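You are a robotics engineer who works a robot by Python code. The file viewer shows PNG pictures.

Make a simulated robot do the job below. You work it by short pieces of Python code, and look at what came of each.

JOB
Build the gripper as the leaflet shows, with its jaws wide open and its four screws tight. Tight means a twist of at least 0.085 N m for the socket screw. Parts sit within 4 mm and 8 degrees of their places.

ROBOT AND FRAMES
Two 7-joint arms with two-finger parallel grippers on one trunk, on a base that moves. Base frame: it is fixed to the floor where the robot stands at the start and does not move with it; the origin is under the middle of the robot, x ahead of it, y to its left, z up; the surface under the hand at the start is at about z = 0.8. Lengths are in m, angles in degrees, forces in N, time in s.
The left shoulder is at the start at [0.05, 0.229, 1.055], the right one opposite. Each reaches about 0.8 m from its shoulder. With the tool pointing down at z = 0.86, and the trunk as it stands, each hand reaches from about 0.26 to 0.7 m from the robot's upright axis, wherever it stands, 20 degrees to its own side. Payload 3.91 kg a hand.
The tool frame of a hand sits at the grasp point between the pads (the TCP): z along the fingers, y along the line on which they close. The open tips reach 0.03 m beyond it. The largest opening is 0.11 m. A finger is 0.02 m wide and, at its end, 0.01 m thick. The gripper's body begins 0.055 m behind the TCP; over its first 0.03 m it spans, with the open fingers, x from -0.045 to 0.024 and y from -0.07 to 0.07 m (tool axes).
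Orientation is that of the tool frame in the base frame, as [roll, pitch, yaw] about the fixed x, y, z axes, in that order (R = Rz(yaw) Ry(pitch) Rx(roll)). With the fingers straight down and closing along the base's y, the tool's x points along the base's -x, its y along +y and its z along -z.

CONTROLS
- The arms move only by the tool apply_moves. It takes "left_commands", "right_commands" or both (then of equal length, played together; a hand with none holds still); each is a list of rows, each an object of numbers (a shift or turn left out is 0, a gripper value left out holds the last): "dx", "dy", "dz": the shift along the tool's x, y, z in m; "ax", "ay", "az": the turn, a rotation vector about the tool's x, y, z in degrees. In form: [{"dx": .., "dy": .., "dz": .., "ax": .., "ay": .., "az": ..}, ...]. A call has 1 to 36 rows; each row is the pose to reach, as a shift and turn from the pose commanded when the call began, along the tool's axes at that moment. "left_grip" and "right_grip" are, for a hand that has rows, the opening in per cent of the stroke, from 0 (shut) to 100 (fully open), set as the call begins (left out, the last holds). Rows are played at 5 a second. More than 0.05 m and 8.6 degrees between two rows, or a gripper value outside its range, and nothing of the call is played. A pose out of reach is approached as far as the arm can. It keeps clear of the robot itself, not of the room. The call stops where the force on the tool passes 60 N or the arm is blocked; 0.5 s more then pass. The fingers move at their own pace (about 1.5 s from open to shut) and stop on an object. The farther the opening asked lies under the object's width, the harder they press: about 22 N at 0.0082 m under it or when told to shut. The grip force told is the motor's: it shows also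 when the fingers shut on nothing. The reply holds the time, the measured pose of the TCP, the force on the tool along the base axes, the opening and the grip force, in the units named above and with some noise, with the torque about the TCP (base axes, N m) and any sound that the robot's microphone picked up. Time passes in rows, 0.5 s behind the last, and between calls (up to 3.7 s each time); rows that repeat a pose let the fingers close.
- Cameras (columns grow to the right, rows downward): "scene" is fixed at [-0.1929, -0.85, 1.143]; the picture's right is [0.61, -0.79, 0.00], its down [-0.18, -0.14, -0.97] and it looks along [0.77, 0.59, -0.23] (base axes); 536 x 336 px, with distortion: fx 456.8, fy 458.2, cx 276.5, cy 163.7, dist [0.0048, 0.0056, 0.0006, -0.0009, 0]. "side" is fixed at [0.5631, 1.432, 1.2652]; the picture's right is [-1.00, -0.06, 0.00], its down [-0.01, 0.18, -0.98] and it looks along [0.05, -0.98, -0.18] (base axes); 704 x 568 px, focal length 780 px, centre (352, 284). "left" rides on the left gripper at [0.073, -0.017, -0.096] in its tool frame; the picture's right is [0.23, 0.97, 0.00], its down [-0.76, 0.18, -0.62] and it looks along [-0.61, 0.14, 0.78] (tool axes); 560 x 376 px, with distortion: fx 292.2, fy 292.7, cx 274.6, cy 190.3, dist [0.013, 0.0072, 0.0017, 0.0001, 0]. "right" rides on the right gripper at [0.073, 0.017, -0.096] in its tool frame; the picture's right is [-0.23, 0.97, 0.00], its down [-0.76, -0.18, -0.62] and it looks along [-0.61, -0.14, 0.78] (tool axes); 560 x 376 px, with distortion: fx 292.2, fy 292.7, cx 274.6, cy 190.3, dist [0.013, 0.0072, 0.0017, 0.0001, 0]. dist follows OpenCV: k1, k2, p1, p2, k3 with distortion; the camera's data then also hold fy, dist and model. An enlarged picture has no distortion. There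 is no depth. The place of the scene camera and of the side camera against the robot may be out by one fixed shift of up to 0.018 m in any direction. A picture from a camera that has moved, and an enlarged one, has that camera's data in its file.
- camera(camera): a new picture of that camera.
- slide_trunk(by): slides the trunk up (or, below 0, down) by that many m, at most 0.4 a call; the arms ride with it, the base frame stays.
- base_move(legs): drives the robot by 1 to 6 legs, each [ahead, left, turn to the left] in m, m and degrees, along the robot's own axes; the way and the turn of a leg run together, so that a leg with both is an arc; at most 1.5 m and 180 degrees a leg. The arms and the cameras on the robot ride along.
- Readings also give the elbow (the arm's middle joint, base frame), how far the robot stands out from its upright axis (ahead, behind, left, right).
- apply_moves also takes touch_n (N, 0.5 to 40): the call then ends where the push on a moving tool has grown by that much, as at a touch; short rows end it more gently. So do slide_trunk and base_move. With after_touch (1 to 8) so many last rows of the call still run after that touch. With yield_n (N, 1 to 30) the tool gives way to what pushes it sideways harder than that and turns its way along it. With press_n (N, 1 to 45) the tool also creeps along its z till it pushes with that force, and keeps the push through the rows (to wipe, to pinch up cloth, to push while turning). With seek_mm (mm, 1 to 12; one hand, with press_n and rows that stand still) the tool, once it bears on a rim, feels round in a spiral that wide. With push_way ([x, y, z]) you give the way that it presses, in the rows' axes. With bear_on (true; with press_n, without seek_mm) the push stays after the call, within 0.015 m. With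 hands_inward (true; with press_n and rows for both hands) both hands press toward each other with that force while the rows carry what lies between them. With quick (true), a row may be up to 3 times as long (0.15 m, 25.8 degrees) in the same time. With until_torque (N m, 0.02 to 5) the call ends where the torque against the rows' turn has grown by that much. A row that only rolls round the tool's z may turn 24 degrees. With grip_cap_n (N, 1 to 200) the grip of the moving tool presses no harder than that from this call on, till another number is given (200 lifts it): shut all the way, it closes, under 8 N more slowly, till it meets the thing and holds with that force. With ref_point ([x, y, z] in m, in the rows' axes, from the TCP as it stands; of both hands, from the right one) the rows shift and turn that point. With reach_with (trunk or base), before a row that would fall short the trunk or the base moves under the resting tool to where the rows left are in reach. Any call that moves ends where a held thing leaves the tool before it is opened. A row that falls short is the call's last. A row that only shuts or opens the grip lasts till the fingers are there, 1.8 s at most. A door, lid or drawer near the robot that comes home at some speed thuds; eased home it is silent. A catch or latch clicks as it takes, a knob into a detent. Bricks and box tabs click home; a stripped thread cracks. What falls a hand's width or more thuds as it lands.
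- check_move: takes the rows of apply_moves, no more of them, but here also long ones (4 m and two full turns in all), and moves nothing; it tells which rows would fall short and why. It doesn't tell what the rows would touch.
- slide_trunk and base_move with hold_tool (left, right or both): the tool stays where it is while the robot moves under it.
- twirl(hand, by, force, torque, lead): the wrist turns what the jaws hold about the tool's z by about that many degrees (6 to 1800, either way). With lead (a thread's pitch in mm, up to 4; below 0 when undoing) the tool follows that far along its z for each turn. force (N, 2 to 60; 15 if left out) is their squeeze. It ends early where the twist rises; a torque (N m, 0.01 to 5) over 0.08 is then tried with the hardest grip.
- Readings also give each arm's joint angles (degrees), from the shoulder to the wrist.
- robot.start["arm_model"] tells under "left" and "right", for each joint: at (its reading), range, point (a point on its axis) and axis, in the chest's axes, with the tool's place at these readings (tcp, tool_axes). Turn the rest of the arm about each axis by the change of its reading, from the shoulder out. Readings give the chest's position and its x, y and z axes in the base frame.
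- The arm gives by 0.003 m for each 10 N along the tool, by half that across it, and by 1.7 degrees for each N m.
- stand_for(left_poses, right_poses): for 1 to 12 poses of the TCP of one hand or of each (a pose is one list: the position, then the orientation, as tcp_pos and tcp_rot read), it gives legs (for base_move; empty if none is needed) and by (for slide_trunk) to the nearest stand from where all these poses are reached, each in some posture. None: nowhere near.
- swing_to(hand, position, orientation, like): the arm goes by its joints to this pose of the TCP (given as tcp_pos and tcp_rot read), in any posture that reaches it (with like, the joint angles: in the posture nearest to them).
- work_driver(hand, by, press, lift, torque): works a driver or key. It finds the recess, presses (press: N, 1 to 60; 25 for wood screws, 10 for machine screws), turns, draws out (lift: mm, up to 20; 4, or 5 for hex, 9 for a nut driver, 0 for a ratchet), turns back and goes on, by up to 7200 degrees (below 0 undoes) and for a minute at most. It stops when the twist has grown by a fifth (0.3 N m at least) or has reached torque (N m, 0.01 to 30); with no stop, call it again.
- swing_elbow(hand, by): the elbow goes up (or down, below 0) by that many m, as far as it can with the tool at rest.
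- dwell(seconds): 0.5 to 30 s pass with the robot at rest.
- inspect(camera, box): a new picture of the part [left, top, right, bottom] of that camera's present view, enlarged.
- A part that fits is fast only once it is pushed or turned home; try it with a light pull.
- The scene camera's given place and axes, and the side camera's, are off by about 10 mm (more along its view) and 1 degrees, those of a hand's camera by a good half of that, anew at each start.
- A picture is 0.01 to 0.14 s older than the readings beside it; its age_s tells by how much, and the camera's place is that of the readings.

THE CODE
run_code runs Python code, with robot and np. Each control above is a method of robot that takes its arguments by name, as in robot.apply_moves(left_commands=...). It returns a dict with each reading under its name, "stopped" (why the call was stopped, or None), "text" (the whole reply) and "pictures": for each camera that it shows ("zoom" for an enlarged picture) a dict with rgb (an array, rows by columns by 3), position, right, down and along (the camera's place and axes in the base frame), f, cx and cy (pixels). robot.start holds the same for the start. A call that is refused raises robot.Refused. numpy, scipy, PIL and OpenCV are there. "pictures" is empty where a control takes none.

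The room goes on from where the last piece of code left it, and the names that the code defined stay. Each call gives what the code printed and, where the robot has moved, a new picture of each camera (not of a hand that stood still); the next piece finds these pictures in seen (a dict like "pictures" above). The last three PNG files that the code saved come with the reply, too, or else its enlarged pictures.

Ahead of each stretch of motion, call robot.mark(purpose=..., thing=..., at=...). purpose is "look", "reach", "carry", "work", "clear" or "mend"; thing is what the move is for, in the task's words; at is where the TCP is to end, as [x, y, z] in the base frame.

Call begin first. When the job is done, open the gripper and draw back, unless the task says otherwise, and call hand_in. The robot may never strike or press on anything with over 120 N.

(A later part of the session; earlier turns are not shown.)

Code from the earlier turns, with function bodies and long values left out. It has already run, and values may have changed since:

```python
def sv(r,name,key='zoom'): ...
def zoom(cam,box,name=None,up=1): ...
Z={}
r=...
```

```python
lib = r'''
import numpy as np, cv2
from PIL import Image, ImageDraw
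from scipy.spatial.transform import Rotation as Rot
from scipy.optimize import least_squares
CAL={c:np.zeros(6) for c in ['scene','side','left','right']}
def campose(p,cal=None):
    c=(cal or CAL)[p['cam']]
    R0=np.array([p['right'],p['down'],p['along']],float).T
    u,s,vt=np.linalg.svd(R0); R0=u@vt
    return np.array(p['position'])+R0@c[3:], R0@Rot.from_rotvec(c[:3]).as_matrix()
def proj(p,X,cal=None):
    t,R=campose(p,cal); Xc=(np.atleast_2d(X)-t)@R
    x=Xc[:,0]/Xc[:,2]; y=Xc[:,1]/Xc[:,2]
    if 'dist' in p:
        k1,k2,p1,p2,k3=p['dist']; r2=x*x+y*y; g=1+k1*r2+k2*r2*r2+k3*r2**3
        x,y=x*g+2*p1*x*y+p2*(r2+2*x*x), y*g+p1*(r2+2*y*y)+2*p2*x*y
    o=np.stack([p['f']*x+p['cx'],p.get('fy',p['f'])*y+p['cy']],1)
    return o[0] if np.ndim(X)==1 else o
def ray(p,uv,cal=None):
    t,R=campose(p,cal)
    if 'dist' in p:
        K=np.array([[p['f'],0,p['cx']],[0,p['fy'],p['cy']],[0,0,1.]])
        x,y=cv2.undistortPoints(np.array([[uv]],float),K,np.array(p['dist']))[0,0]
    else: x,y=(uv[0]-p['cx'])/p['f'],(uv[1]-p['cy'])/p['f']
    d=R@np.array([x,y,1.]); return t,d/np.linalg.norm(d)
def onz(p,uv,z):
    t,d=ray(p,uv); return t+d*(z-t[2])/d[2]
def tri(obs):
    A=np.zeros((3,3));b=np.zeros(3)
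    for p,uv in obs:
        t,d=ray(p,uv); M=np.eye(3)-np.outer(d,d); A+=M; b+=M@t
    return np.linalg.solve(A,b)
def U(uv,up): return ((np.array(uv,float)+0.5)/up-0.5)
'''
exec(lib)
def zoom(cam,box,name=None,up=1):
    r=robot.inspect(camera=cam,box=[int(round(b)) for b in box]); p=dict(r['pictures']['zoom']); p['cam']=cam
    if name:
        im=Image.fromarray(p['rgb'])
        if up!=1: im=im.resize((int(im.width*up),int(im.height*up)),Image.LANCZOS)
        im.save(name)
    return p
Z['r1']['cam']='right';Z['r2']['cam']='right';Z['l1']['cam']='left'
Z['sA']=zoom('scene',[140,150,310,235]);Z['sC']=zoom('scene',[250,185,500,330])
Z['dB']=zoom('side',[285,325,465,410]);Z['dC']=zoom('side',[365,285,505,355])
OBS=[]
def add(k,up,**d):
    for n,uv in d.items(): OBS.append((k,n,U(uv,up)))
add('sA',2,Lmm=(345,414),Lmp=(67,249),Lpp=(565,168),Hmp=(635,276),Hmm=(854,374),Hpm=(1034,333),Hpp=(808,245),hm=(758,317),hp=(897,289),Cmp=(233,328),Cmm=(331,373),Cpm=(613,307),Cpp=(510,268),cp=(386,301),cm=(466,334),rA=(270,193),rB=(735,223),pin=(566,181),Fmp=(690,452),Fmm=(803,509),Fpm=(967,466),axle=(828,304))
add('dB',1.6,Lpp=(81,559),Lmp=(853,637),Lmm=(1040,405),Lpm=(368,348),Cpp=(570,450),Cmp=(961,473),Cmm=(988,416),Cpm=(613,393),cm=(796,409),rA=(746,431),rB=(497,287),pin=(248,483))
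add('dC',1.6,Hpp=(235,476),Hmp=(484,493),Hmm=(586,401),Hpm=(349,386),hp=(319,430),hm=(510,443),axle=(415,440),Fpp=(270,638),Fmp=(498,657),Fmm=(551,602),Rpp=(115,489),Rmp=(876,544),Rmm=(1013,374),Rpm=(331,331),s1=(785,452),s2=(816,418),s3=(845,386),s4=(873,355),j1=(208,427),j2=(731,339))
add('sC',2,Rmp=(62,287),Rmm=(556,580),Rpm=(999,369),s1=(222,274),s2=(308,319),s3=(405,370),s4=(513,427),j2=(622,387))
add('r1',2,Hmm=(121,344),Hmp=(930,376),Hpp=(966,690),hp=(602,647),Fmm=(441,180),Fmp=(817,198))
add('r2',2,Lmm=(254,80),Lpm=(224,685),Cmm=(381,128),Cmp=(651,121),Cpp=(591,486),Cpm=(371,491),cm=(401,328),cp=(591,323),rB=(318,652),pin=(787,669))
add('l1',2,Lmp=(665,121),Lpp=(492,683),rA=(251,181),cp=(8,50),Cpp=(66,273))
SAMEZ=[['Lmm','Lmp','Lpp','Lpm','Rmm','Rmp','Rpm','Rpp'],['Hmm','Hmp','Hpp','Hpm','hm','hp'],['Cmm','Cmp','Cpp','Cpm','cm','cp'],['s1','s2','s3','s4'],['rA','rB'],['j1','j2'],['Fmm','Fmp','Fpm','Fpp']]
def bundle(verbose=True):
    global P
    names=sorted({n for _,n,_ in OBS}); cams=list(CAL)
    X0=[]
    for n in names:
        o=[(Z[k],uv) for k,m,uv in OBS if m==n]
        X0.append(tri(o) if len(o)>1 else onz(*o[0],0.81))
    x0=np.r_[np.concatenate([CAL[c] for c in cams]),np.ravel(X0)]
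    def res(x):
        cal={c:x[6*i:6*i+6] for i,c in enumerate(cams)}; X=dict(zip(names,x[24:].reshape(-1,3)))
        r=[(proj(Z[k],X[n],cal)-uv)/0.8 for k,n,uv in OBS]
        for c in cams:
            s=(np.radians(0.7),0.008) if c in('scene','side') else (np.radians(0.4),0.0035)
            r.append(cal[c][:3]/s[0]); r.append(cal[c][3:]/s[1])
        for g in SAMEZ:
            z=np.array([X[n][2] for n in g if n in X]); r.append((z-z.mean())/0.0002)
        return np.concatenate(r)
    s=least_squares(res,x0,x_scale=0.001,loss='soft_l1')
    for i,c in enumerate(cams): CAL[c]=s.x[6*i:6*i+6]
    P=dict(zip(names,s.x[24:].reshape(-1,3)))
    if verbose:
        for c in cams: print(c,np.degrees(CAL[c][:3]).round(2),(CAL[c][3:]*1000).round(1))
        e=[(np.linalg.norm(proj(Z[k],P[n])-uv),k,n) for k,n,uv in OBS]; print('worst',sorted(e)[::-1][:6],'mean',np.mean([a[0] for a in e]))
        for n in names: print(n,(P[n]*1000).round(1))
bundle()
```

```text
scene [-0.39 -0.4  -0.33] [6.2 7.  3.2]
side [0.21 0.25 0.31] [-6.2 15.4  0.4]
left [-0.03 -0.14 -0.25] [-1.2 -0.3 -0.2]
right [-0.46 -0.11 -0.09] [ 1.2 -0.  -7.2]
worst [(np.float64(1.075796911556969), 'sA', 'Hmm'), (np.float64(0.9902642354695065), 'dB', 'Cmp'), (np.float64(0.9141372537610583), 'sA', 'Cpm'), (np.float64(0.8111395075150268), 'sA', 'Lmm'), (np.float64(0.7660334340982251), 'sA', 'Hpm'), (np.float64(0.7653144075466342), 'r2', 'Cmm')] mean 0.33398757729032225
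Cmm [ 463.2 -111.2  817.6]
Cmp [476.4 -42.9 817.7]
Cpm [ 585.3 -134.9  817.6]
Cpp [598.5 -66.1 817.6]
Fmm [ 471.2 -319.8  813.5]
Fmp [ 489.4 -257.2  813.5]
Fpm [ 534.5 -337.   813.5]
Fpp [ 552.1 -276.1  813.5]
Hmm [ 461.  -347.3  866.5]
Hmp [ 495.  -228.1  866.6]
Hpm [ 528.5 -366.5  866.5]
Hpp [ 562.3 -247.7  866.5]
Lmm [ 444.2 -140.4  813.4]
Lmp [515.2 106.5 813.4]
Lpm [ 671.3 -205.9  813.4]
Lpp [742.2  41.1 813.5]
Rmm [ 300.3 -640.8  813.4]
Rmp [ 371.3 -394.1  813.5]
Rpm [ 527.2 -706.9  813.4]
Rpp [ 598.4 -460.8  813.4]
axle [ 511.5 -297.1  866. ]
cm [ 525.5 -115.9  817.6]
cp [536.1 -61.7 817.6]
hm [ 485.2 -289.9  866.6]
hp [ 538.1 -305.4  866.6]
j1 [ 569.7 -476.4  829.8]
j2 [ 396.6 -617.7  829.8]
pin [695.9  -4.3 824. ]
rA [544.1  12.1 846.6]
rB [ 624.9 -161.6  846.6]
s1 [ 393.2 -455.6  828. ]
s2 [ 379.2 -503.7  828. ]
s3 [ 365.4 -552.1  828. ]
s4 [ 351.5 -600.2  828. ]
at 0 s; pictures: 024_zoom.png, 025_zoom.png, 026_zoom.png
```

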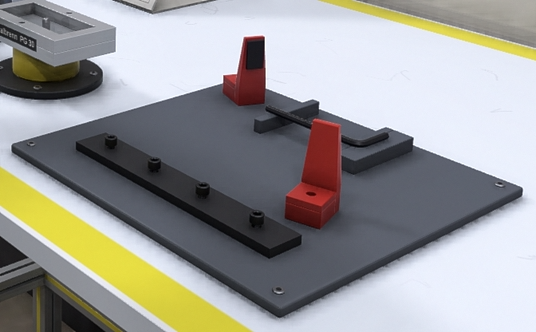

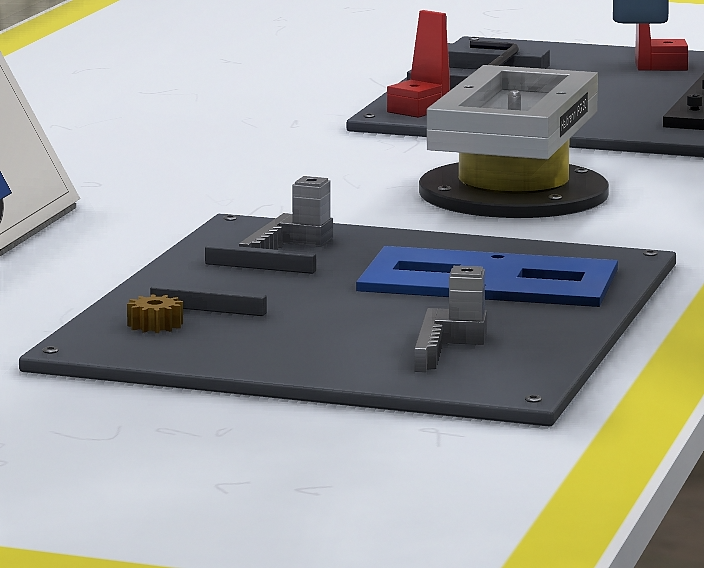

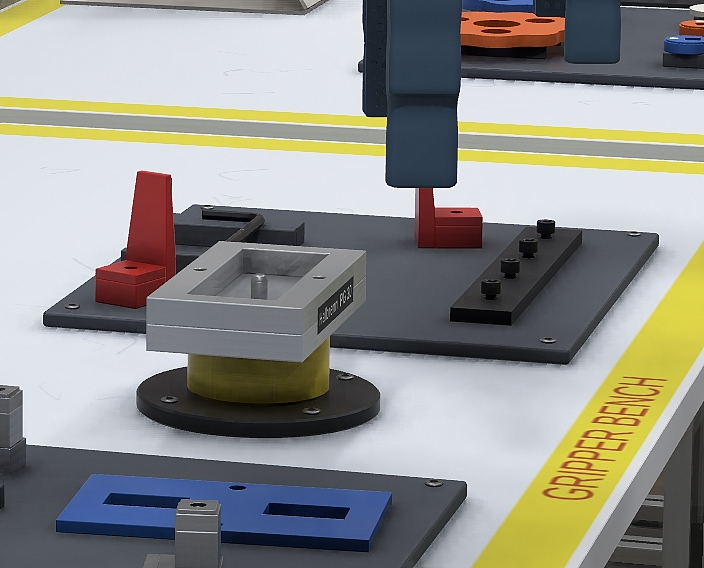

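```python
Z['sK']=zoom('scene',[362,218,452,274],'a.png',2)
Z['sJ']=zoom('scene',[340,232,435,302],'b.png',2)
Z['sJ1']=zoom('scene',[325,190,405,240],'c.png',2)
```

```text
at 0 s; pictures: a.png, b.png, c.png
```

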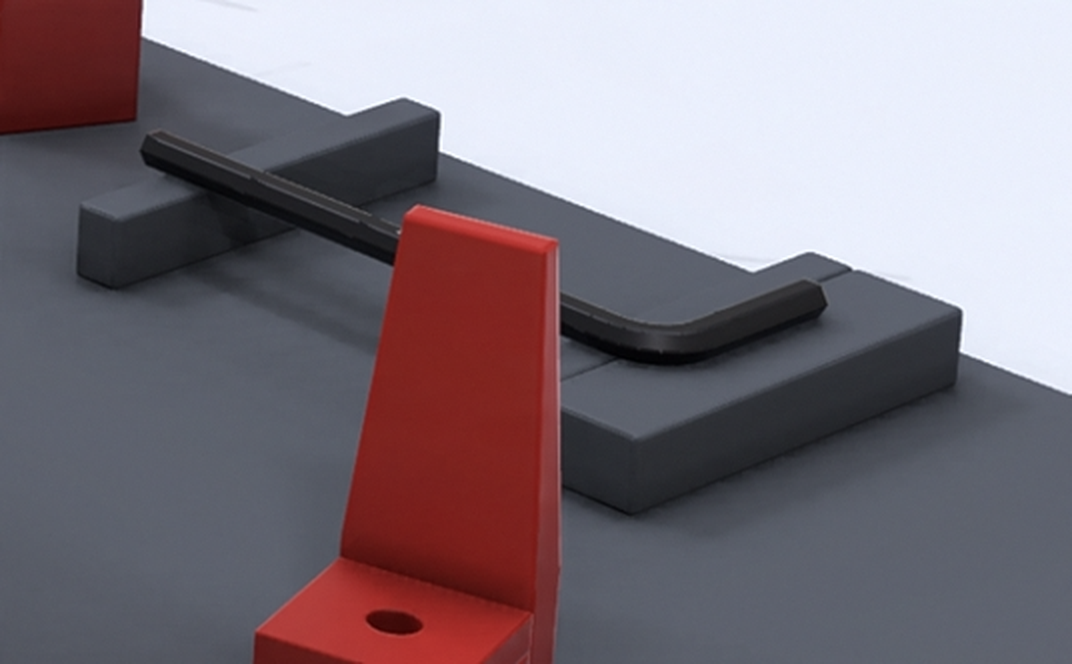

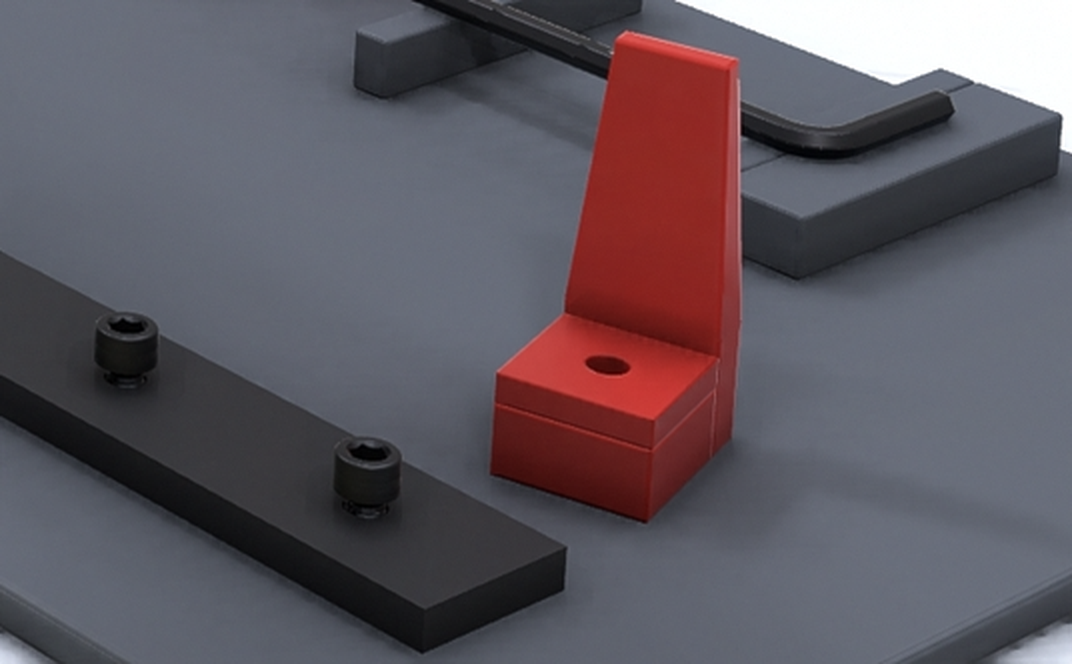

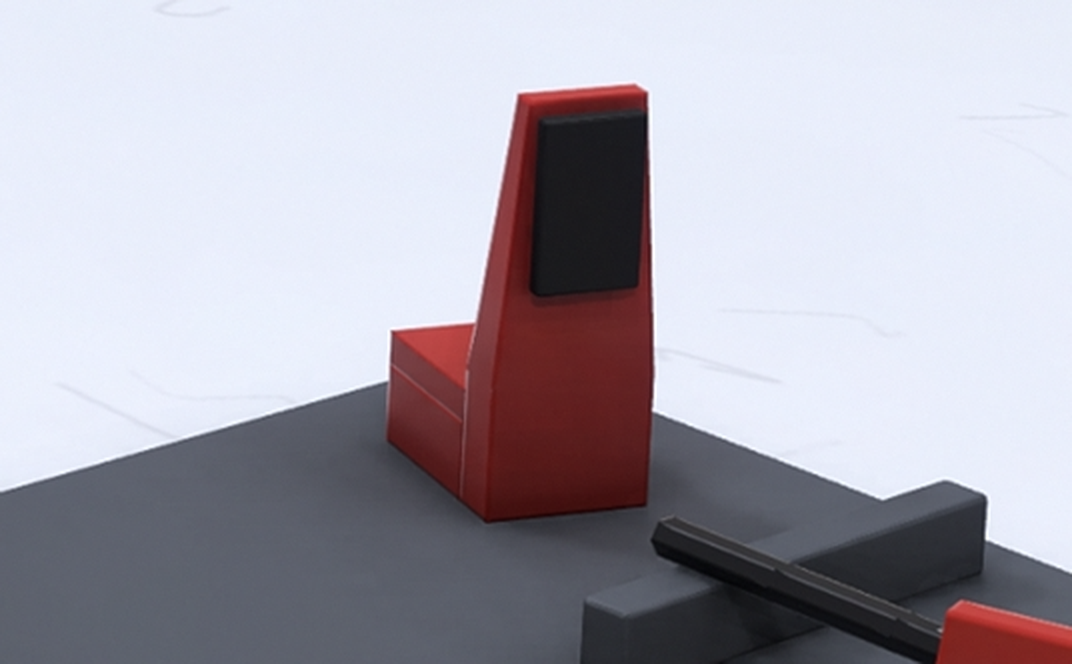

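```python
def frame():
    global HC,HA,eu,ev
    HC=(P['Hmm']+P['Hmp']+P['Hpm']+P['Hpp'])/4
    d=(P['Hmp']-P['Hmm'])+(P['Hpp']-P['Hpm']); HA=np.degrees(np.arctan2(d[1],d[0]))-90
    eu=np.array([np.cos(np.radians(HA)),np.sin(np.radians(HA)),0]); ev=np.array([-eu[1],eu[0],0])
def B(X): d=np.array(X)-HC; return np.round(np.array([d@eu,d@ev,d[2]])*1000,1)
def W(u,v,w): return HC+(u*eu+v*ev+np.array([0,0,w]))/1000
frame(); print(HC,HA)
def vert(p,up,bot,top,z0):
    b=onz(p,U(bot,up),z0); t,d=ray(p,U(top,up)); s=np.dot((b-t)[:2],d[:2])/np.dot(d[:2],d[:2]); return b,t+s*d
zt=0.8125
p=Z['sJ']
for bot,top in [((491,474),(497,371)),((647,522),(654,419))]:
    b,t=vert(p,2,bot,top,zt); print('jaw2 corner',B(b),B(t))
print('jaw2 back',B(onz(p,U((733,439),2),zt)))
zj=P['j2'][2]
for uv in [(497,371),(654,419),(718,358),(565,313),(607,365),(585,365),(630,365)]: print('jaw top',B(onz(p,U(uv,2),zj)))
print('strip',[B(x) for x in vert(p,2,(424,652),(425,609),zt)])
zs=P['s4'][2]
print('screw',[B(onz(p,U(uv,2),zs)) for uv in [(335,452),(402,452),(368,451)]], np.linalg.norm(onz(p,U((335,452),2),zs)-onz(p,U((402,452),2),zs)))
b,t=vert(p,2,(368,451),(368,492),zs); print('head bottom',B(t)); b,t=vert(p,2,(368,451),(366,508),zs); print('strip top',B(t))
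p=Z['sK']
print('rest',[B(x) for x in vert(p,2,(633,514),(636,440),zt)],[B(x) for x in vert(p,2,(112,289),(114,219),zt)])
b,t=vert(p,2,(633,514),(636,440),zt); zr=t[2]
for uv in [(962,311),(811,252),(80,206),(114,219),(440,112),(404,97),(610,361)]: print('rest',B(onz(p,U(uv,2),zr)))
for uv in [(150,150),(390,243),(570,315),(660,346),(820,297)]: print('key',B(onz(p,U(uv,2),zr+0.0025)))
print('key thick',36/2/p['f']*np.linalg.norm(onz(p,U((150,150),2),zr)-p['position']))
p=Z['sJ1']
for uv in [(388,440),(487,521),(647,504)]: print('jaw1',B(onz(p,U(uv,2),zt)))
b=onz(p,U((567,512),2),zt); print([B(x) for x in vert(p,2,(567,512),(586,97),zt)])
for n in P: print(n,B(P[n]))
```

```text
[ 0.51168546 -0.29740616  0.86653844] -15.913425348114217
jaw2 corner [ -37.7 -331.2  -54. ] [ -37.8 -331.1  -36.9]
jaw2 corner [ -30.2 -354.8  -54. ] [ -30.2 -354.7  -37.2]
jaw2 back [   1.5 -345.7  -54. ]
jaw top [ -38.  -331.3  -36.7]
jaw top [ -30.9 -355.3  -36.7]
jaw top [  -7.2 -348.2  -36.7]
jaw top [ -14.2 -324.4  -36.7]
jaw top [ -22.8 -339.8  -36.7]
jaw top [ -25.6 -337.8  -36.7]
jaw top [ -20.  -341.8  -36.7]
strip [array([ -85.3, -360.5,  -54. ]), array([ -85.5, -360.3,  -47.3])]
screw [array([ -74.4, -332.4,  -38.5]), array([ -66.4, -338.1,  -38.5]), array([ -70.3, -335. ,  -38.5])] 0.009855698366571717
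head bottom [ -70.  -335.2  -45.1]
strip top [ -70.1 -335.1  -47.7]
rest [array([  56.3, -316.2,  -54. ]), array([  56.1, -315.8,  -43.3])] [array([  55.9, -223.6,  -54. ]), array([  55.7, -223.3,  -43. ])]
rest [ 129.  -315.9  -43.3]
rest [ 129.6 -290.5  -43.3]
rest [  55.9 -216.4  -43.3]
rest [  56.3 -222.8  -43.3]
rest [ 129.6 -223.1  -43.3]
rest [ 130.  -215.6  -43.3]
rest [  74.3 -297.6  -43.3]
key [  76.2 -211.6  -40.8]
key [  77.5 -256.3  -40.8]
key [  77.8 -287.9  -40.8]
key [  79.3 -301.9  -40.8]
key [ 111.7 -304.6  -40.8]
key thick 0.005700426935602952
jaw1 [  97.9 -139.9  -54. ]
jaw1 [  86.4 -170.6  -54. ]
jaw1 [ 109.8 -179.4  -54. ]
[array([  98.2, -174.9,  -54. ]), array([  97.9, -174.5,    7.8])]
Cmm [-97.7 165.8 -49. ]
Cmp [-103.7  235.1  -48.8]
Cpm [ 26.3 176.5 -49. ]
Cpp [ 20.1 246.2 -48.9]
Fmm [-32.7 -32.7 -53. ]
Fmp [-32.5  32.5 -53. ]
Fpm [ 32.8 -31.8 -53. ]
Fpp [ 33.   31.5 -53. ]
Hmm [-35.1 -61.9  -0. ]
Hmp [-35.   62.1   0.1]
Hpm [ 35.1 -61.8  -0. ]
Hpp [35.  61.6 -0. ]
Lmm [-107.9  132.4  -53.1]
Lmp [-107.3  389.4  -53.1]
Lpm [128.4 131.8 -53.1]
Lpp [128.9 388.7 -53.1]
Rmm [-109.1 -388.2  -53.1]
Rmp [-108.4 -131.5  -53.1]
Rpm [ 127.2 -389.5  -53.1]
Rpp [ 128.1 -133.3  -53.1]
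axle [-0.2  0.3 -0.5]
cm [-36.5 178.4 -48.9]
cp [-41.2 233.3 -48.9]
hm [-27.6  -0.    0.1]
hp [27.6 -0.5  0.1]
j1 [ 104.9 -156.2  -36.7]
j2 [ -22.8 -339.6  -36.7]
pin [ 96.8 332.4 -42.5]
rA [-53.6 306.5 -19.9]
rB [ 71.7 161.6 -19.9]
s1 [ -70.6 -184.6  -38.6]
s2 [ -70.8 -234.7  -38.5]
s3 [ -70.8 -285.   -38.5]
s4 [ -71.  -335.1  -38.5]
at 0 s; pictures: none, as the robot has not moved
```

```python
Z['lA']=zoom('left',[40,40,136,104],'a.png',2)
Z['sH']=zoom('scene',[232,172,312,222],'b.png',2)
Z['dA']=zoom('side',[310,330,420,390],'c.png',1.6)
```

```text
at 0 s; pictures: a.png, b.png, c.png
```

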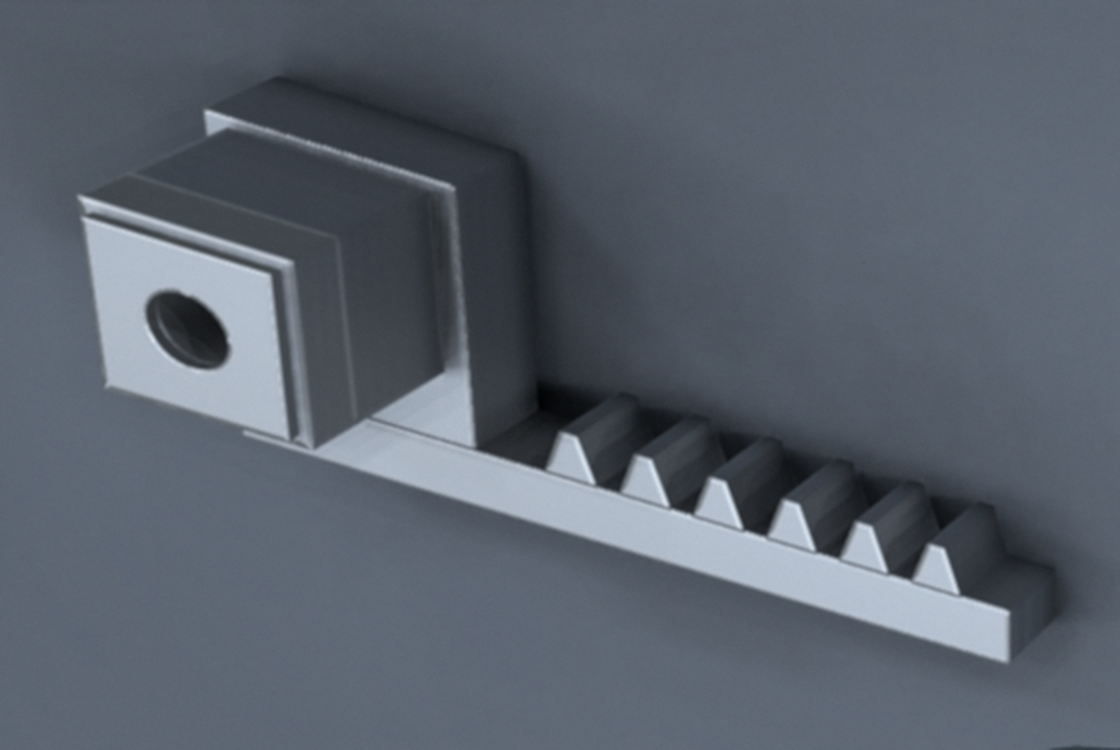

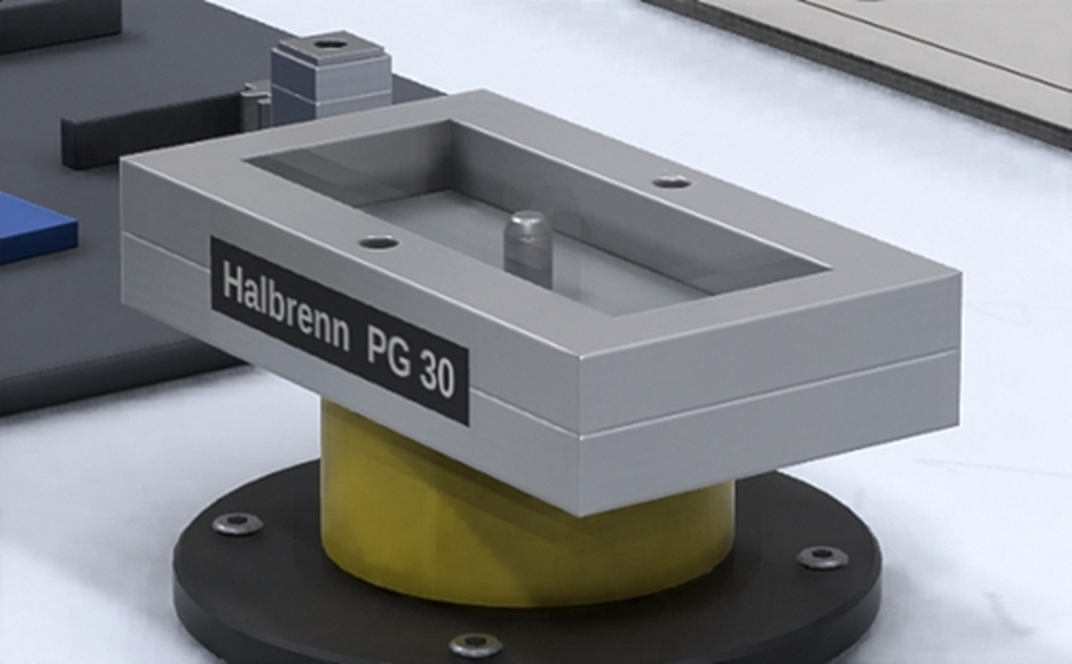

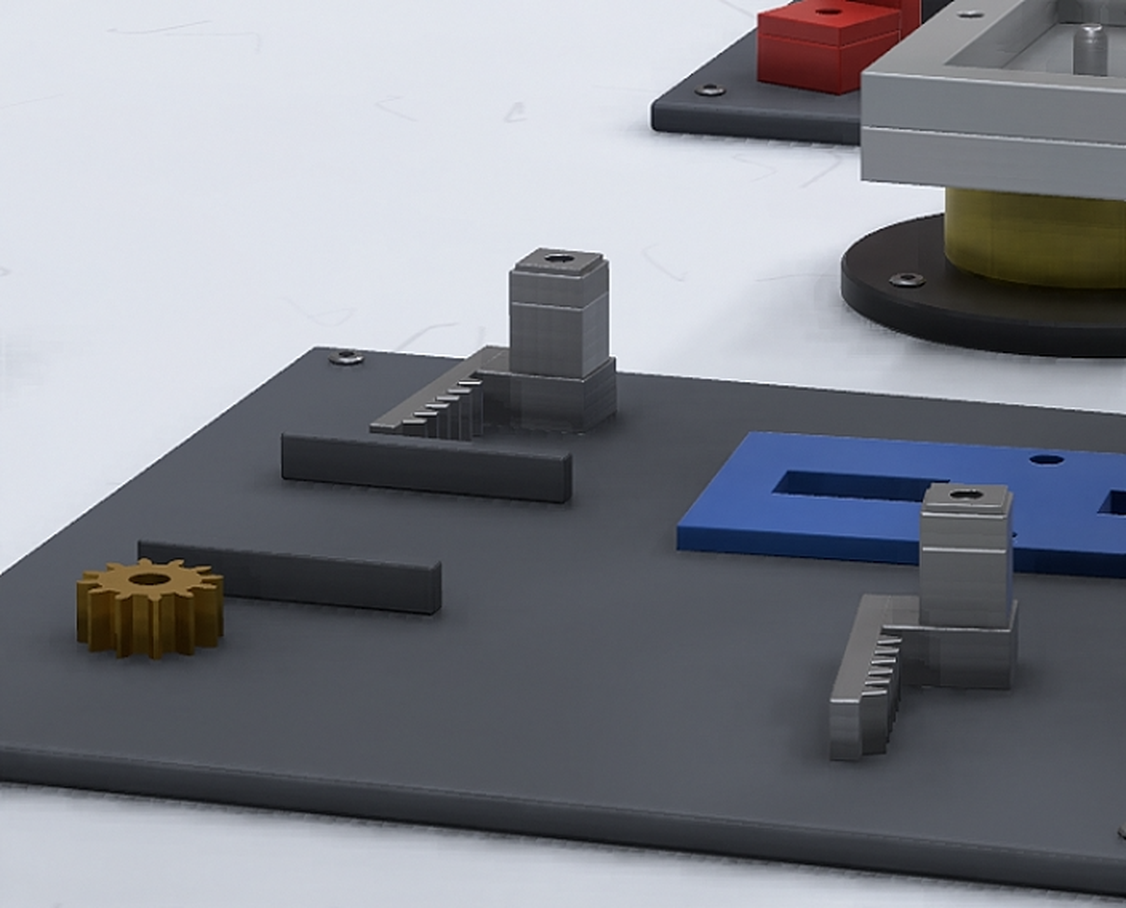

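```python
p=Z['sH']; zh=HC[2]
for uv in [(242,160),(449,119),(833,269),(612,317),(378,242),(672,182),(358,242),(398,242)]: print('pocket',B(onz(p,U(uv,2),zh)))
print('depth',[B(x) for x in vert(p,2,(449,119),(449,190),zh)])
print('axle dia',49/2/p['f']*np.dot(HC-campose(p)[0],p['along']))
p=Z['dA']
for bot,top in [((830,759),(831,701)),((1009,688),(1011,629)),((677,549),(678,526)),((152,659),(153,600))]:
    print([B(x) for x in vert(p,1.6,bot,top,zt)])
print('pinion od',146/1.6/p['f']*np.dot(P['pin']-campose(p)[0],p['along']),'bore',42/1.6/p['f']*np.dot(P['pin']-campose(p)[0],p['along']))
p=Z['lA']
print([B(x) for x in vert(p,2,(1056,568),(1009,611),zt)])
zr=zt+0.0115
pts={'bar_end_back':(1008,661),'bar_end_front':(1009,611),'bar_start_back':(244,433),'blk_a':(205,110),'blk_b':(455,187),'blk_c':(475,446),'t1':(568,433),'t2':(644,457),'t3':(719,479),'t4':(793,501),'t5':(865,524),'t6':(937,546),'t1a':(547,470),'t1b':(595,485),'t1c':(559,431),'t1d':(577,436)}
RP={k:onz(p,U(uv,2),zr) for k,uv in pts.items()}
for k,uv in {'top_a':(82,216),'top_b':(271,273),'top_c':(289,440),'top_d':(107,386),'hole':(188,329)}.items(): RP[k]=onz(p,U(uv,2),P['rA'][2])
for k,uv in {'post_a':(79,196),'post_b':(292,262),'post_c':(312,447)}.items(): RP[k]=onz(p,U(uv,2),P['rA'][2]-0.0015)
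d=RP['bar_end_back']-RP['bar_start_back']; d/=np.linalg.norm(d); n=np.array([d[1],-d[0],0]); print('rackA dir',np.degrees(np.arctan2(d[1],d[0])))
for k,x in RP.items(): print(k,round((x-RP['hole'])@d*1000,1),round((x-RP['hole'])@n*1000,1))
p=Z['r2']
for uv in [(479,174),(543,171),(531,277),(471,278),(463,373),(520,372),(510,454),(456,456)]:
    x=onz(p,U(uv,2),P['cm'][2]); c=(P['cm']+P['cp'])/2; e=(P['cp']-P['cm']); e/=np.linalg.norm(e); f=np.array([e[1],-e[0],0]); print('slot',round((x-c)@f*1000,1),round((x-c)@e*1000,1))
```

```text
pocket [-19.9  49.8   0. ]
pocket [20.3 50.3  0. ]
pocket [ 20.2 -49.8   0. ]
pocket [-20.5 -49.6   0. ]
pocket [-27.3   0.8   0. ]
pocket [28.1  0.6  0. ]
pocket [-29.7   2.5   0. ]
pocket [-24.8  -1.    0. ]
depth [array([20.3, 50.3,  0. ]), array([ 20.3,  50.3, -12. ])]
axle dia 0.007512606165108181
[array([-44.7, 364.6, -54. ]), array([-44.9, 364.6, -43.3])]
[array([-64.3, 313.8, -54. ]), array([-64.5, 313.7, -42.8])]
[array([ 20.1, 246. , -54. ]), array([ 19.9, 245.9, -49.4])]
[array([ 91.6, 345.3, -54. ]), array([ 91.3, 345.2, -42.7])]
pinion od 0.027342323178246083 bore 0.007865599818399559
[array([-49.5, 364.9, -54. ]), array([-49.5, 364.9, -42.7])]
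rackA dir 84.75393469088587
bar_end_back 56.5 19.6
bar_end_front 56.5 14.6
bar_start_back -9.7 19.6
blk_a -9.8 -8.9
blk_b 10.1 -9.0
blk_c 10.2 14.2
t1 18.3 10.3
t2 24.7 10.4
t3 31.1 10.3
t4 37.5 10.2
t5 43.8 10.4
t6 50.1 10.4
t1a 16.3 14.4
t1b 20.3 14.5
t1c 17.5 10.3
t1d 19.0 10.3
top_a -7.1 -6.9
top_b 7.0 -7.0
top_c 7.0 7.1
top_d -7.0 7.2
hole 0.0 0.0
post_a -8.0 -7.8
post_b 7.9 -7.8
post_c 7.9 7.9
slot -48.5 -8.5
slot -48.8 8.5
slot -16.1 8.6
slot -16.4 -8.4
slot 16.5 -8.5
slot 16.8 8.6
slot 48.3 8.4
slot 48.6 -8.5
at 0 s; pictures: none, as the robot has not moved
```

```python
AM=robot.start['arm_model']
def fk(h,q):
    m=AM[h]; R=np.eye(3); t=np.zeros(3); pts=[]
    for i in range(7):
        a=np.array(m['axis'][i]); a=a/np.linalg.norm(a); pt=np.array(m['point'][i]); pts.append(R@pt+t)
        Ri=Rot.from_rotvec(a*np.radians(q[i]-m['at'][i])).as_matrix()
        t=t+R@(pt-Ri@pt); R=R@Ri
    return R@np.array(m['tcp'])+t, R@np.array(m['tool_axes']).T, pts
def Rd(psi,tilt=0,roll=0):
    # fingers down, camera looking toward heading psi; tilt>0 swings the fingers toward that heading
    return Rot.from_euler('z',psi,degrees=True).as_matrix()@Rot.from_euler('y',-tilt,degrees=True).as_matrix()@Rot.from_euler('x',roll,degrees=True).as_matrix()@np.diag([-1.,1,-1])
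def ik(h,pos,R,chest,head,q0=None):
    Rc=Rot.from_euler('z',head,degrees=True).as_matrix(); p=Rc.T@(np.array(pos)-chest); Rl=Rc.T@R
    rg=np.array(AM[h]['range']); q0=np.clip(AM[h]['at'] if q0 is None else q0,rg[:,0]+1,rg[:,1]-1)
    def f(q):
        a,b,_=fk(h,q); return np.r_[(a-p)*1000,Rot.from_matrix(b@Rl.T).as_rotvec()*300,(q-q0)*0.003]
    s=least_squares(f,q0,bounds=(rg[:,0],rg[:,1])); return s.x,np.linalg.norm(s.fun[:6])
for u0,dz in [(-460,0.08),(-490,0.08),(-460,0.0)]:
    ch=W(u0,0,0); ch[2]=1.055+dz; print('stand',u0,dz,ch)
    for nm,h,pos,psi in [('rackA','left',W(-54,306,-5),-5),('rackB','left',W(72,162,-5),-16),('pin','left',W(97,332,-20),-16),('cover','left',W(-39,206,-23),-11),('H0','left',W(0,-40,40),-16),('H164','left',W(0,40,40),164),('H74','left',W(0,0,40),74),('keyL','left',W(0,-40,140),74),
        ('s1','right',W(-70,-185,-14),-16),('s4','right',W(-70,-335,-14),-16),('j1','right',W(105,-156,-20),-106),('key','right',W(77,-255,-15),-106),('Hr','right',W(0,40,60),-106),('Hr2','right',W(0,40,60),74)]:
        q,e=ik(h,pos,Rd(psi),ch,HA); print('  ',nm,q.round(0),round(e,1))
print(robot.stand_for(left_poses=[list(W(97,332,-20))+[180,0,164],list(W(0,-40,40))+[180,0,164]],right_poses=[list(W(105,-156,-20))+[180,0,74],list(W(-70,-335,-14))+[180,0,164],list(W(0,40,60))+[180,0,74]]))
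S0={k:dict(v,cam=k) for k,v in robot.start['pictures'].items()}
print('table front edge',B(onz(S0['side'],(424,462),0.806)),B(onz(S0['side'],(526,300),0.806)),B(onz(S0['scene'],(97,168),0.806)))
```

```text
stand -460 0.08 [ 0.069314   -0.17128126  1.135     ]
   rackA [  73.   67.  -86.  112. -100.   82. -123.] 0.0
   rackB [  76.   31.  -84.   80. -101.   87. -132.] 0.0
   pin [  75.   45.  -83.   69.  -98.   83. -156.] 0.0
   cover [  71.   50.  -85.  109. -105.   85. -115.] 0.0
   H0 [  81.    6.  -85.   80. -100.   93. -106.] 0.0
   H164 [  58.   12.  -55.   92. -124.  114.   62.] 0.0
   H74 [  75.   12.  -78.   87. -105.   98.  -18.] 0.0
   keyL [ 90.   5. -79.  80. -92. 101. -16.] 0.0
   s1 [  68.   49.  -83.  117. -106.   88. -114.] 0.0
   s4 [  68.   72.  -83.  114. -101.   81. -138.] 0.0
   j1 [  73.   25.  -78.   68. -106.   88.  -48.] 0.0
   key [  70.   41.  -76.   79. -105.   88.  -54.] 0.0
   Hr [  78.    5.  -78.   81. -103.   99.  -17.] 0.0
   Hr2 [  99.    7. -105.   97.  -90.   75. -172.] 75.3
stand -490 0.08 [ 0.04046369 -0.16305572  1.135     ]
   rackA [  74.   62.  -85.  105. -100.   83. -126.] 0.0
   rackB [  77.   27.  -84.   70. -101.   86. -137.] 0.0
   pin [  76.   38.  -83.   57.  -98.   83. -162.] 0.0
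   cover [  72.   47.  -85.  102. -104.   85. -120.] 0.0
   H0 [  81.    4.  -85.   72. -100.   92. -112.] 0.0
   H164 [  65.   13.  -61.   84. -118.  108.   60.] 0.0
   H74 [  77.   10.  -79.   79. -104.   96.  -24.] 0.0
   keyL [ 91.   3. -79.  71. -93. 101. -22.] 0.0
   s1 [  70.   47.  -82.  110. -105.   88. -118.] 0.0
   s4 [  69.   68.  -81.  107. -101.   82. -141.] 0.0
   j1 [  75.   19.  -80.   55. -105.   86.  -55.] 0.0
   key [  73.   36.  -77.   69. -104.   87.  -58.] 0.0
   Hr [  80.    3.  -79.   72. -103.   97.  -23.] 0.0
   Hr2 [ 101.    6. -108.   94.  -90.   72. -172.] 93.0
stand -460 0.0 [ 0.069314   -0.17128126  1.055     ]
   rackA [  82.   68.  -81.  114.  -92.   93. -123.] 0.0
   rackB [  84.   32.  -81.   82.  -96.   95. -131.] 0.0
   pin [  83.   46.  -81.   72.  -96.   92. -155.] 0.0
   cover [  79.   51.  -81.  112.  -96.   93. -114.] 0.0
   H0 [  89.    6.  -81.   80.  -93.   99. -106.] 0.0
   H164 [ 83.  19. -74.  92. -96. 104.  71.] 0.0
   H74 [ 87.  13. -78.  87. -94. 101. -17.] 0.0
   keyL [102.   4. -79.  74. -82. 104. -18.] 0.0
   s1 [  76.   50.  -76.  119.  -96.   97. -112.] 0.0
   s4 [  76.   74.  -76.  116.  -93.   92. -138.] 0.0
   j1 [  80.   26.  -76.   71. -102.   96.  -47.] 0.0
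   key [  78.   42.  -74.   82. -100.   97.  -52.] 0.0
   Hr [ 88.   5. -76.  80. -94. 103. -16.] 0.0
   Hr2 [  95.    8.  -86.   96.  -90.   94. -172.] 81.5
{'stopped': None, 'text': 'legs: [[0.15, -0.225, 0.0], [0.0, 0.0, -15.0]]\nby: 0.0', 'legs': [[0.15, -0.225, 0.0], [0.0, 0.0, -15.0]], 'by': 0.0, 'pictures': {}}
table front edge [-176.2  653.2  -60.5] [-179.1 -595.1  -60.5] [-178.8  621.7  -60.5]
at 0 s; pictures: scene, side
```

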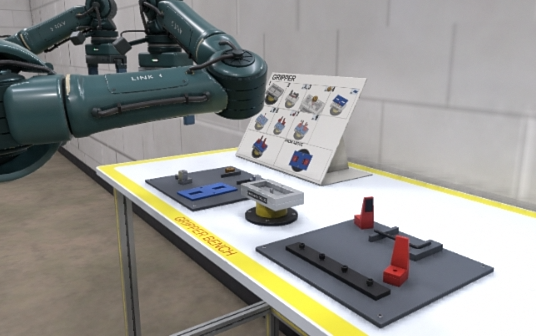

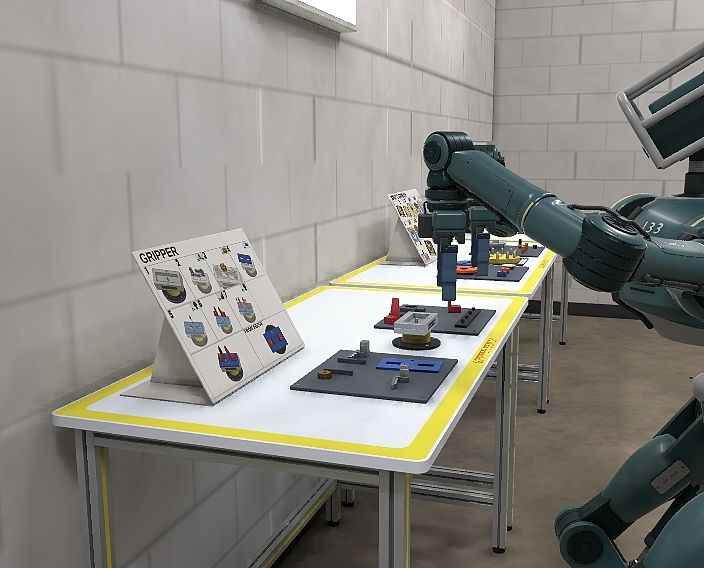

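```python
robot.mark(purpose='reach',thing='gripper parts on the bench',at=list(W(17,219,180)))
r=robot.base_move(legs=[[0.0827,-0.159,-15.9]]); print(r['text']); last=r; print(r['pictures'].keys())
```

```text
clock: 2.3
left_tcp_pos: [0.5858, -0.0885, 1.0458]
left_tcp_rot: [-180.0, -0.1, 164.5]
left_wrist_force: [-0.1, 0.4, 0.3]
left_ft_torque: [-0.01, 0.05, -0.02]
left_width: 0.11
left_gripper_force: 0.1
left_joint angles: [100.2, 39.4, -71.6, 86.2, -83.1, 115.2, -130.3]
left_elbow: [0.4532, 0.148, 1.1071]
right_tcp_pos: [0.4076, -0.3976, 1.0253]
right_tcp_rot: [-179.9, 0.0, 164.7]
right_wrist_force: [0.5, -0.4, -0.8]
right_ft_torque: [-0.02, -0.01, -0.04]
right_width: 0.1098
right_gripper_force: 0.1
right_joint angles: [94.4, 33.8, -64.7, 107.0, -77.4, 115.2, -103.1]
right_elbow: [0.2594, -0.6275, 1.0845]
trunk travel left (down, up): [-0.275, 0.228]
robot x, y, heading: [0.061, -0.1678, -15.3]
stands out: [0.535, 0.295, 0.482, 0.454]
chest position: [0.0581, -0.1688, 1.0551]
chest axes: [[0.9641, -0.2656, -0.0001], [0.2656, 0.9641, 0.0002], [0.0, -0.0002, 1.0]]
dict_keys([])
at 2 s; pictures: scene, right, left, side
```

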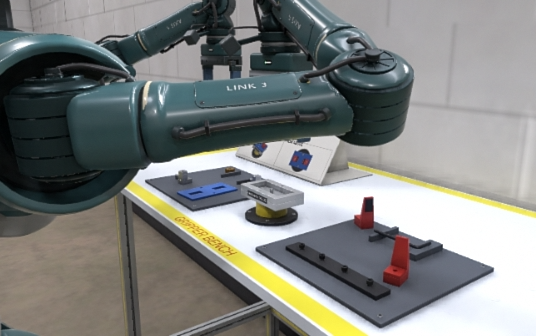

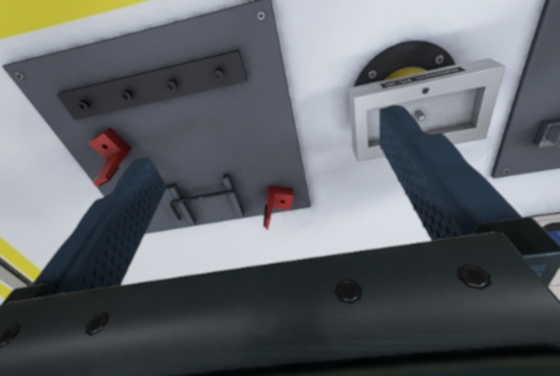

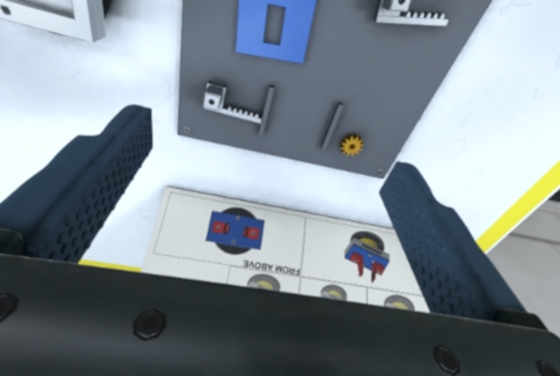

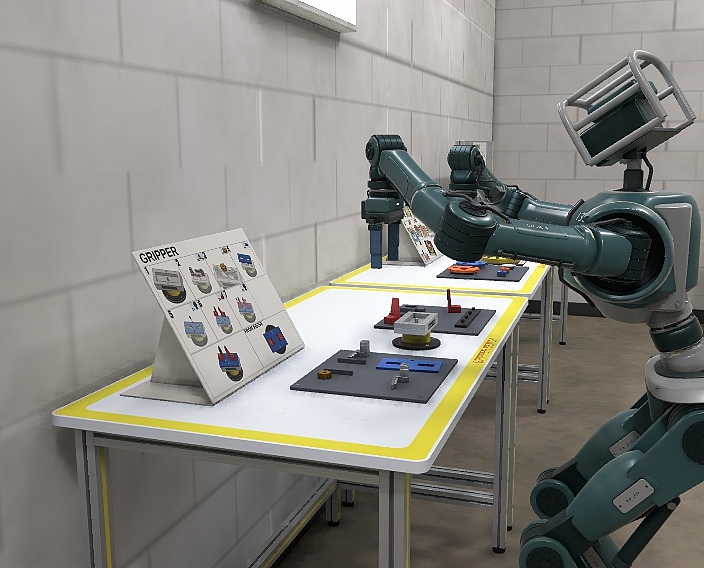

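```python
Z['l2']=zoom('left',[165,0,465,200],'a.png',2)
Z['r3']=zoom('right',[0,0,330,235],'b.png',2)
Z['r4']=zoom('right',[340,35,560,185],'c.png',2)
for h in ['left','right']:
    p=seen[h]; R=Rot.from_euler('xyz',last[h+'_tcp_rot'],degrees=True).as_matrix()
    print(h,p['position'],R.T@(p['position']-np.array(last[h+'_tcp_pos'])),R.T@p['right'],R.T@p['along'])
print(Z['l2']['position'],Z['r3']['position'],last['left_tcp_pos'],last['left_joint angles'])
```

```text
left [ 0.5106 -0.0858  1.1415] [ 0.07335347 -0.01749452 -0.09557212] [2.30213900e-01 9.73068055e-01 2.01799158e-04] [-0.60753106  0.14361421  0.78114085]
right [ 0.3399 -0.3622  1.1209] [ 0.07464164  0.01611425 -0.09562827] [-0.22951805  0.97325519 -0.00269865] [-0.60583397 -0.14060184  0.78314659]
[ 0.5106 -0.0858  1.1415] [ 0.3399 -0.3622  1.1209] [0.5858, -0.0885, 1.0458] [100.2, 39.4, -71.6, 86.2, -83.1, 115.2, -130.3]
at 2 s; pictures: a.png, b.png, c.png
```

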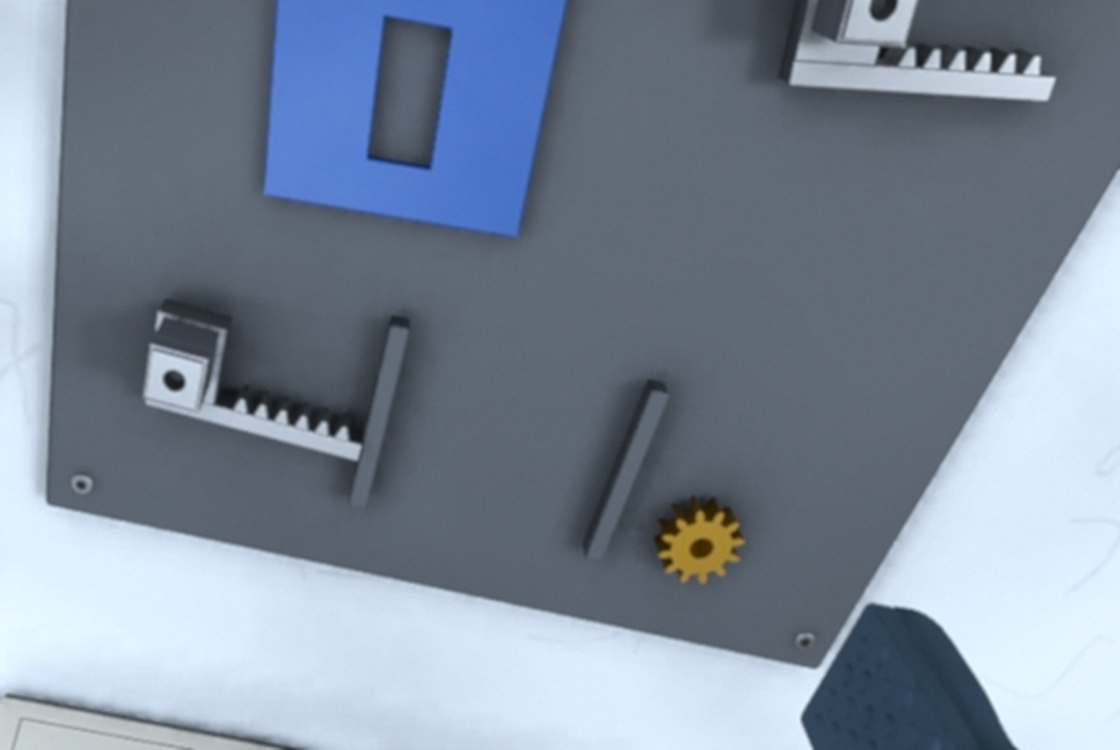

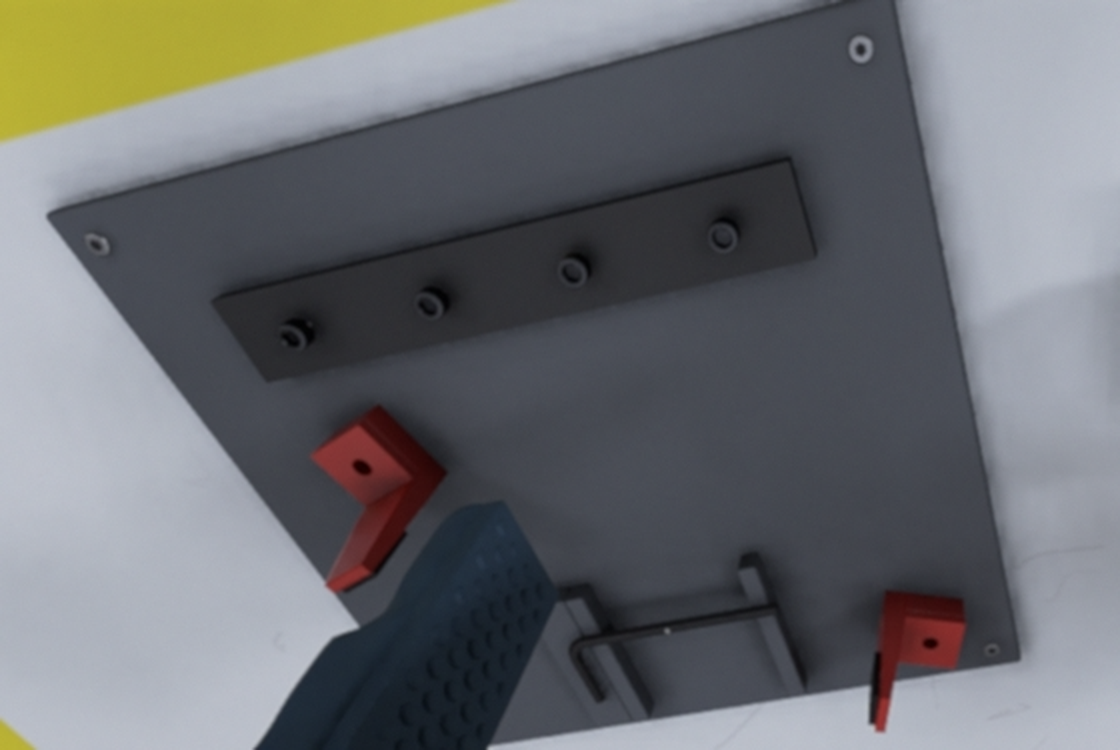

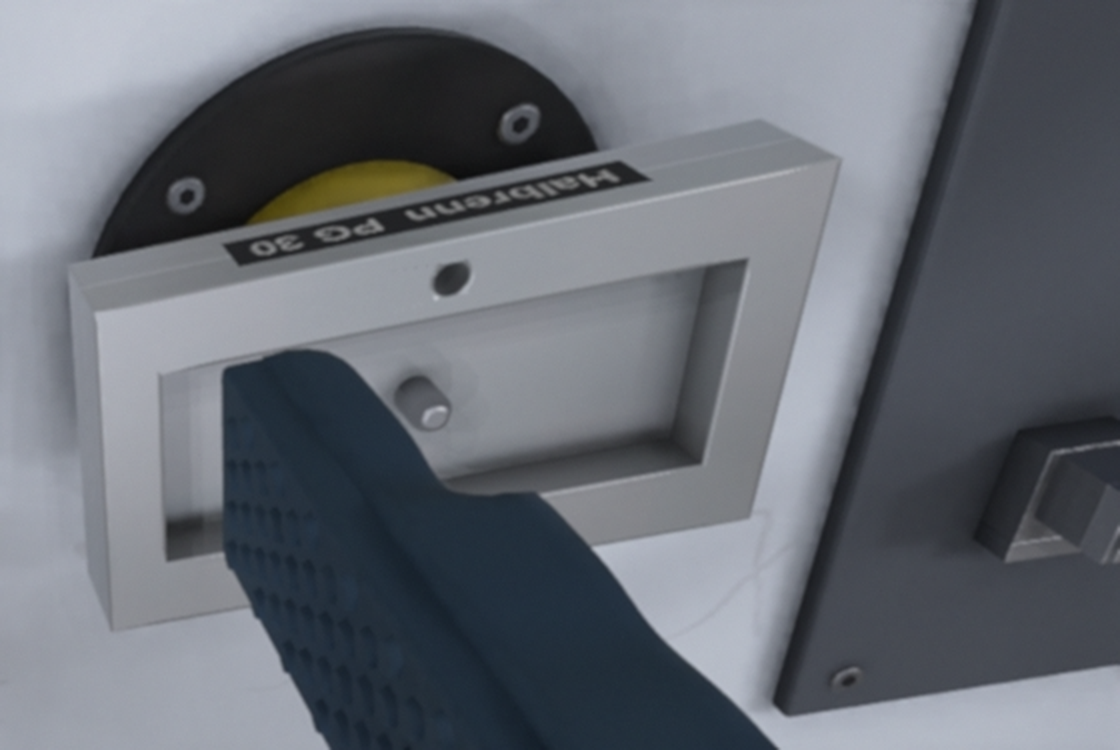

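```python
add('l2',2,Lpm=(81,484),Lpp=(805,640),rB=(174,380),pin=(701,548),Cpm=(264,193),Cpp=(518,237),rA=(882,7))
add('r3',2,Rmm=(97,244),Rmp=(860,49),Rpp=(992,650),s1=(723,237),s2=(573,271),s3=(430,304),s4=(292,336),j2=(362,467),j1=(930,643))
add('r4',2,Hmm=(97,311),Hmp=(840,158),Hpp=(751,517),Hpm=(113,630),hm=(452,279),axle=(434,416),Fmm=(186,195),Fmp=(519,123),Lpm=(847,678))
def pair(ps,name,up=1):
    im=np.concatenate([p['rgb'] for p in ps],1); im=Image.fromarray(im)
    if up!=1: im=im.resize((int(im.width*up),int(im.height*up)),Image.LANCZOS)
    im.save(name)
Z['lf1']=zoom('left',[90,95,186,159]);Z['lf2']=zoom('left',[350,150,446,214]);pair([Z['lf1'],Z['lf2']],'a.png')
Z['rf1']=zoom('right',[100,148,196,212]);Z['rf2']=zoom('right',[350,95,446,159]);pair([Z['rf1'],Z['rf2']],'b.png')
```

```text
at 2 s; pictures: a.png, b.png
```

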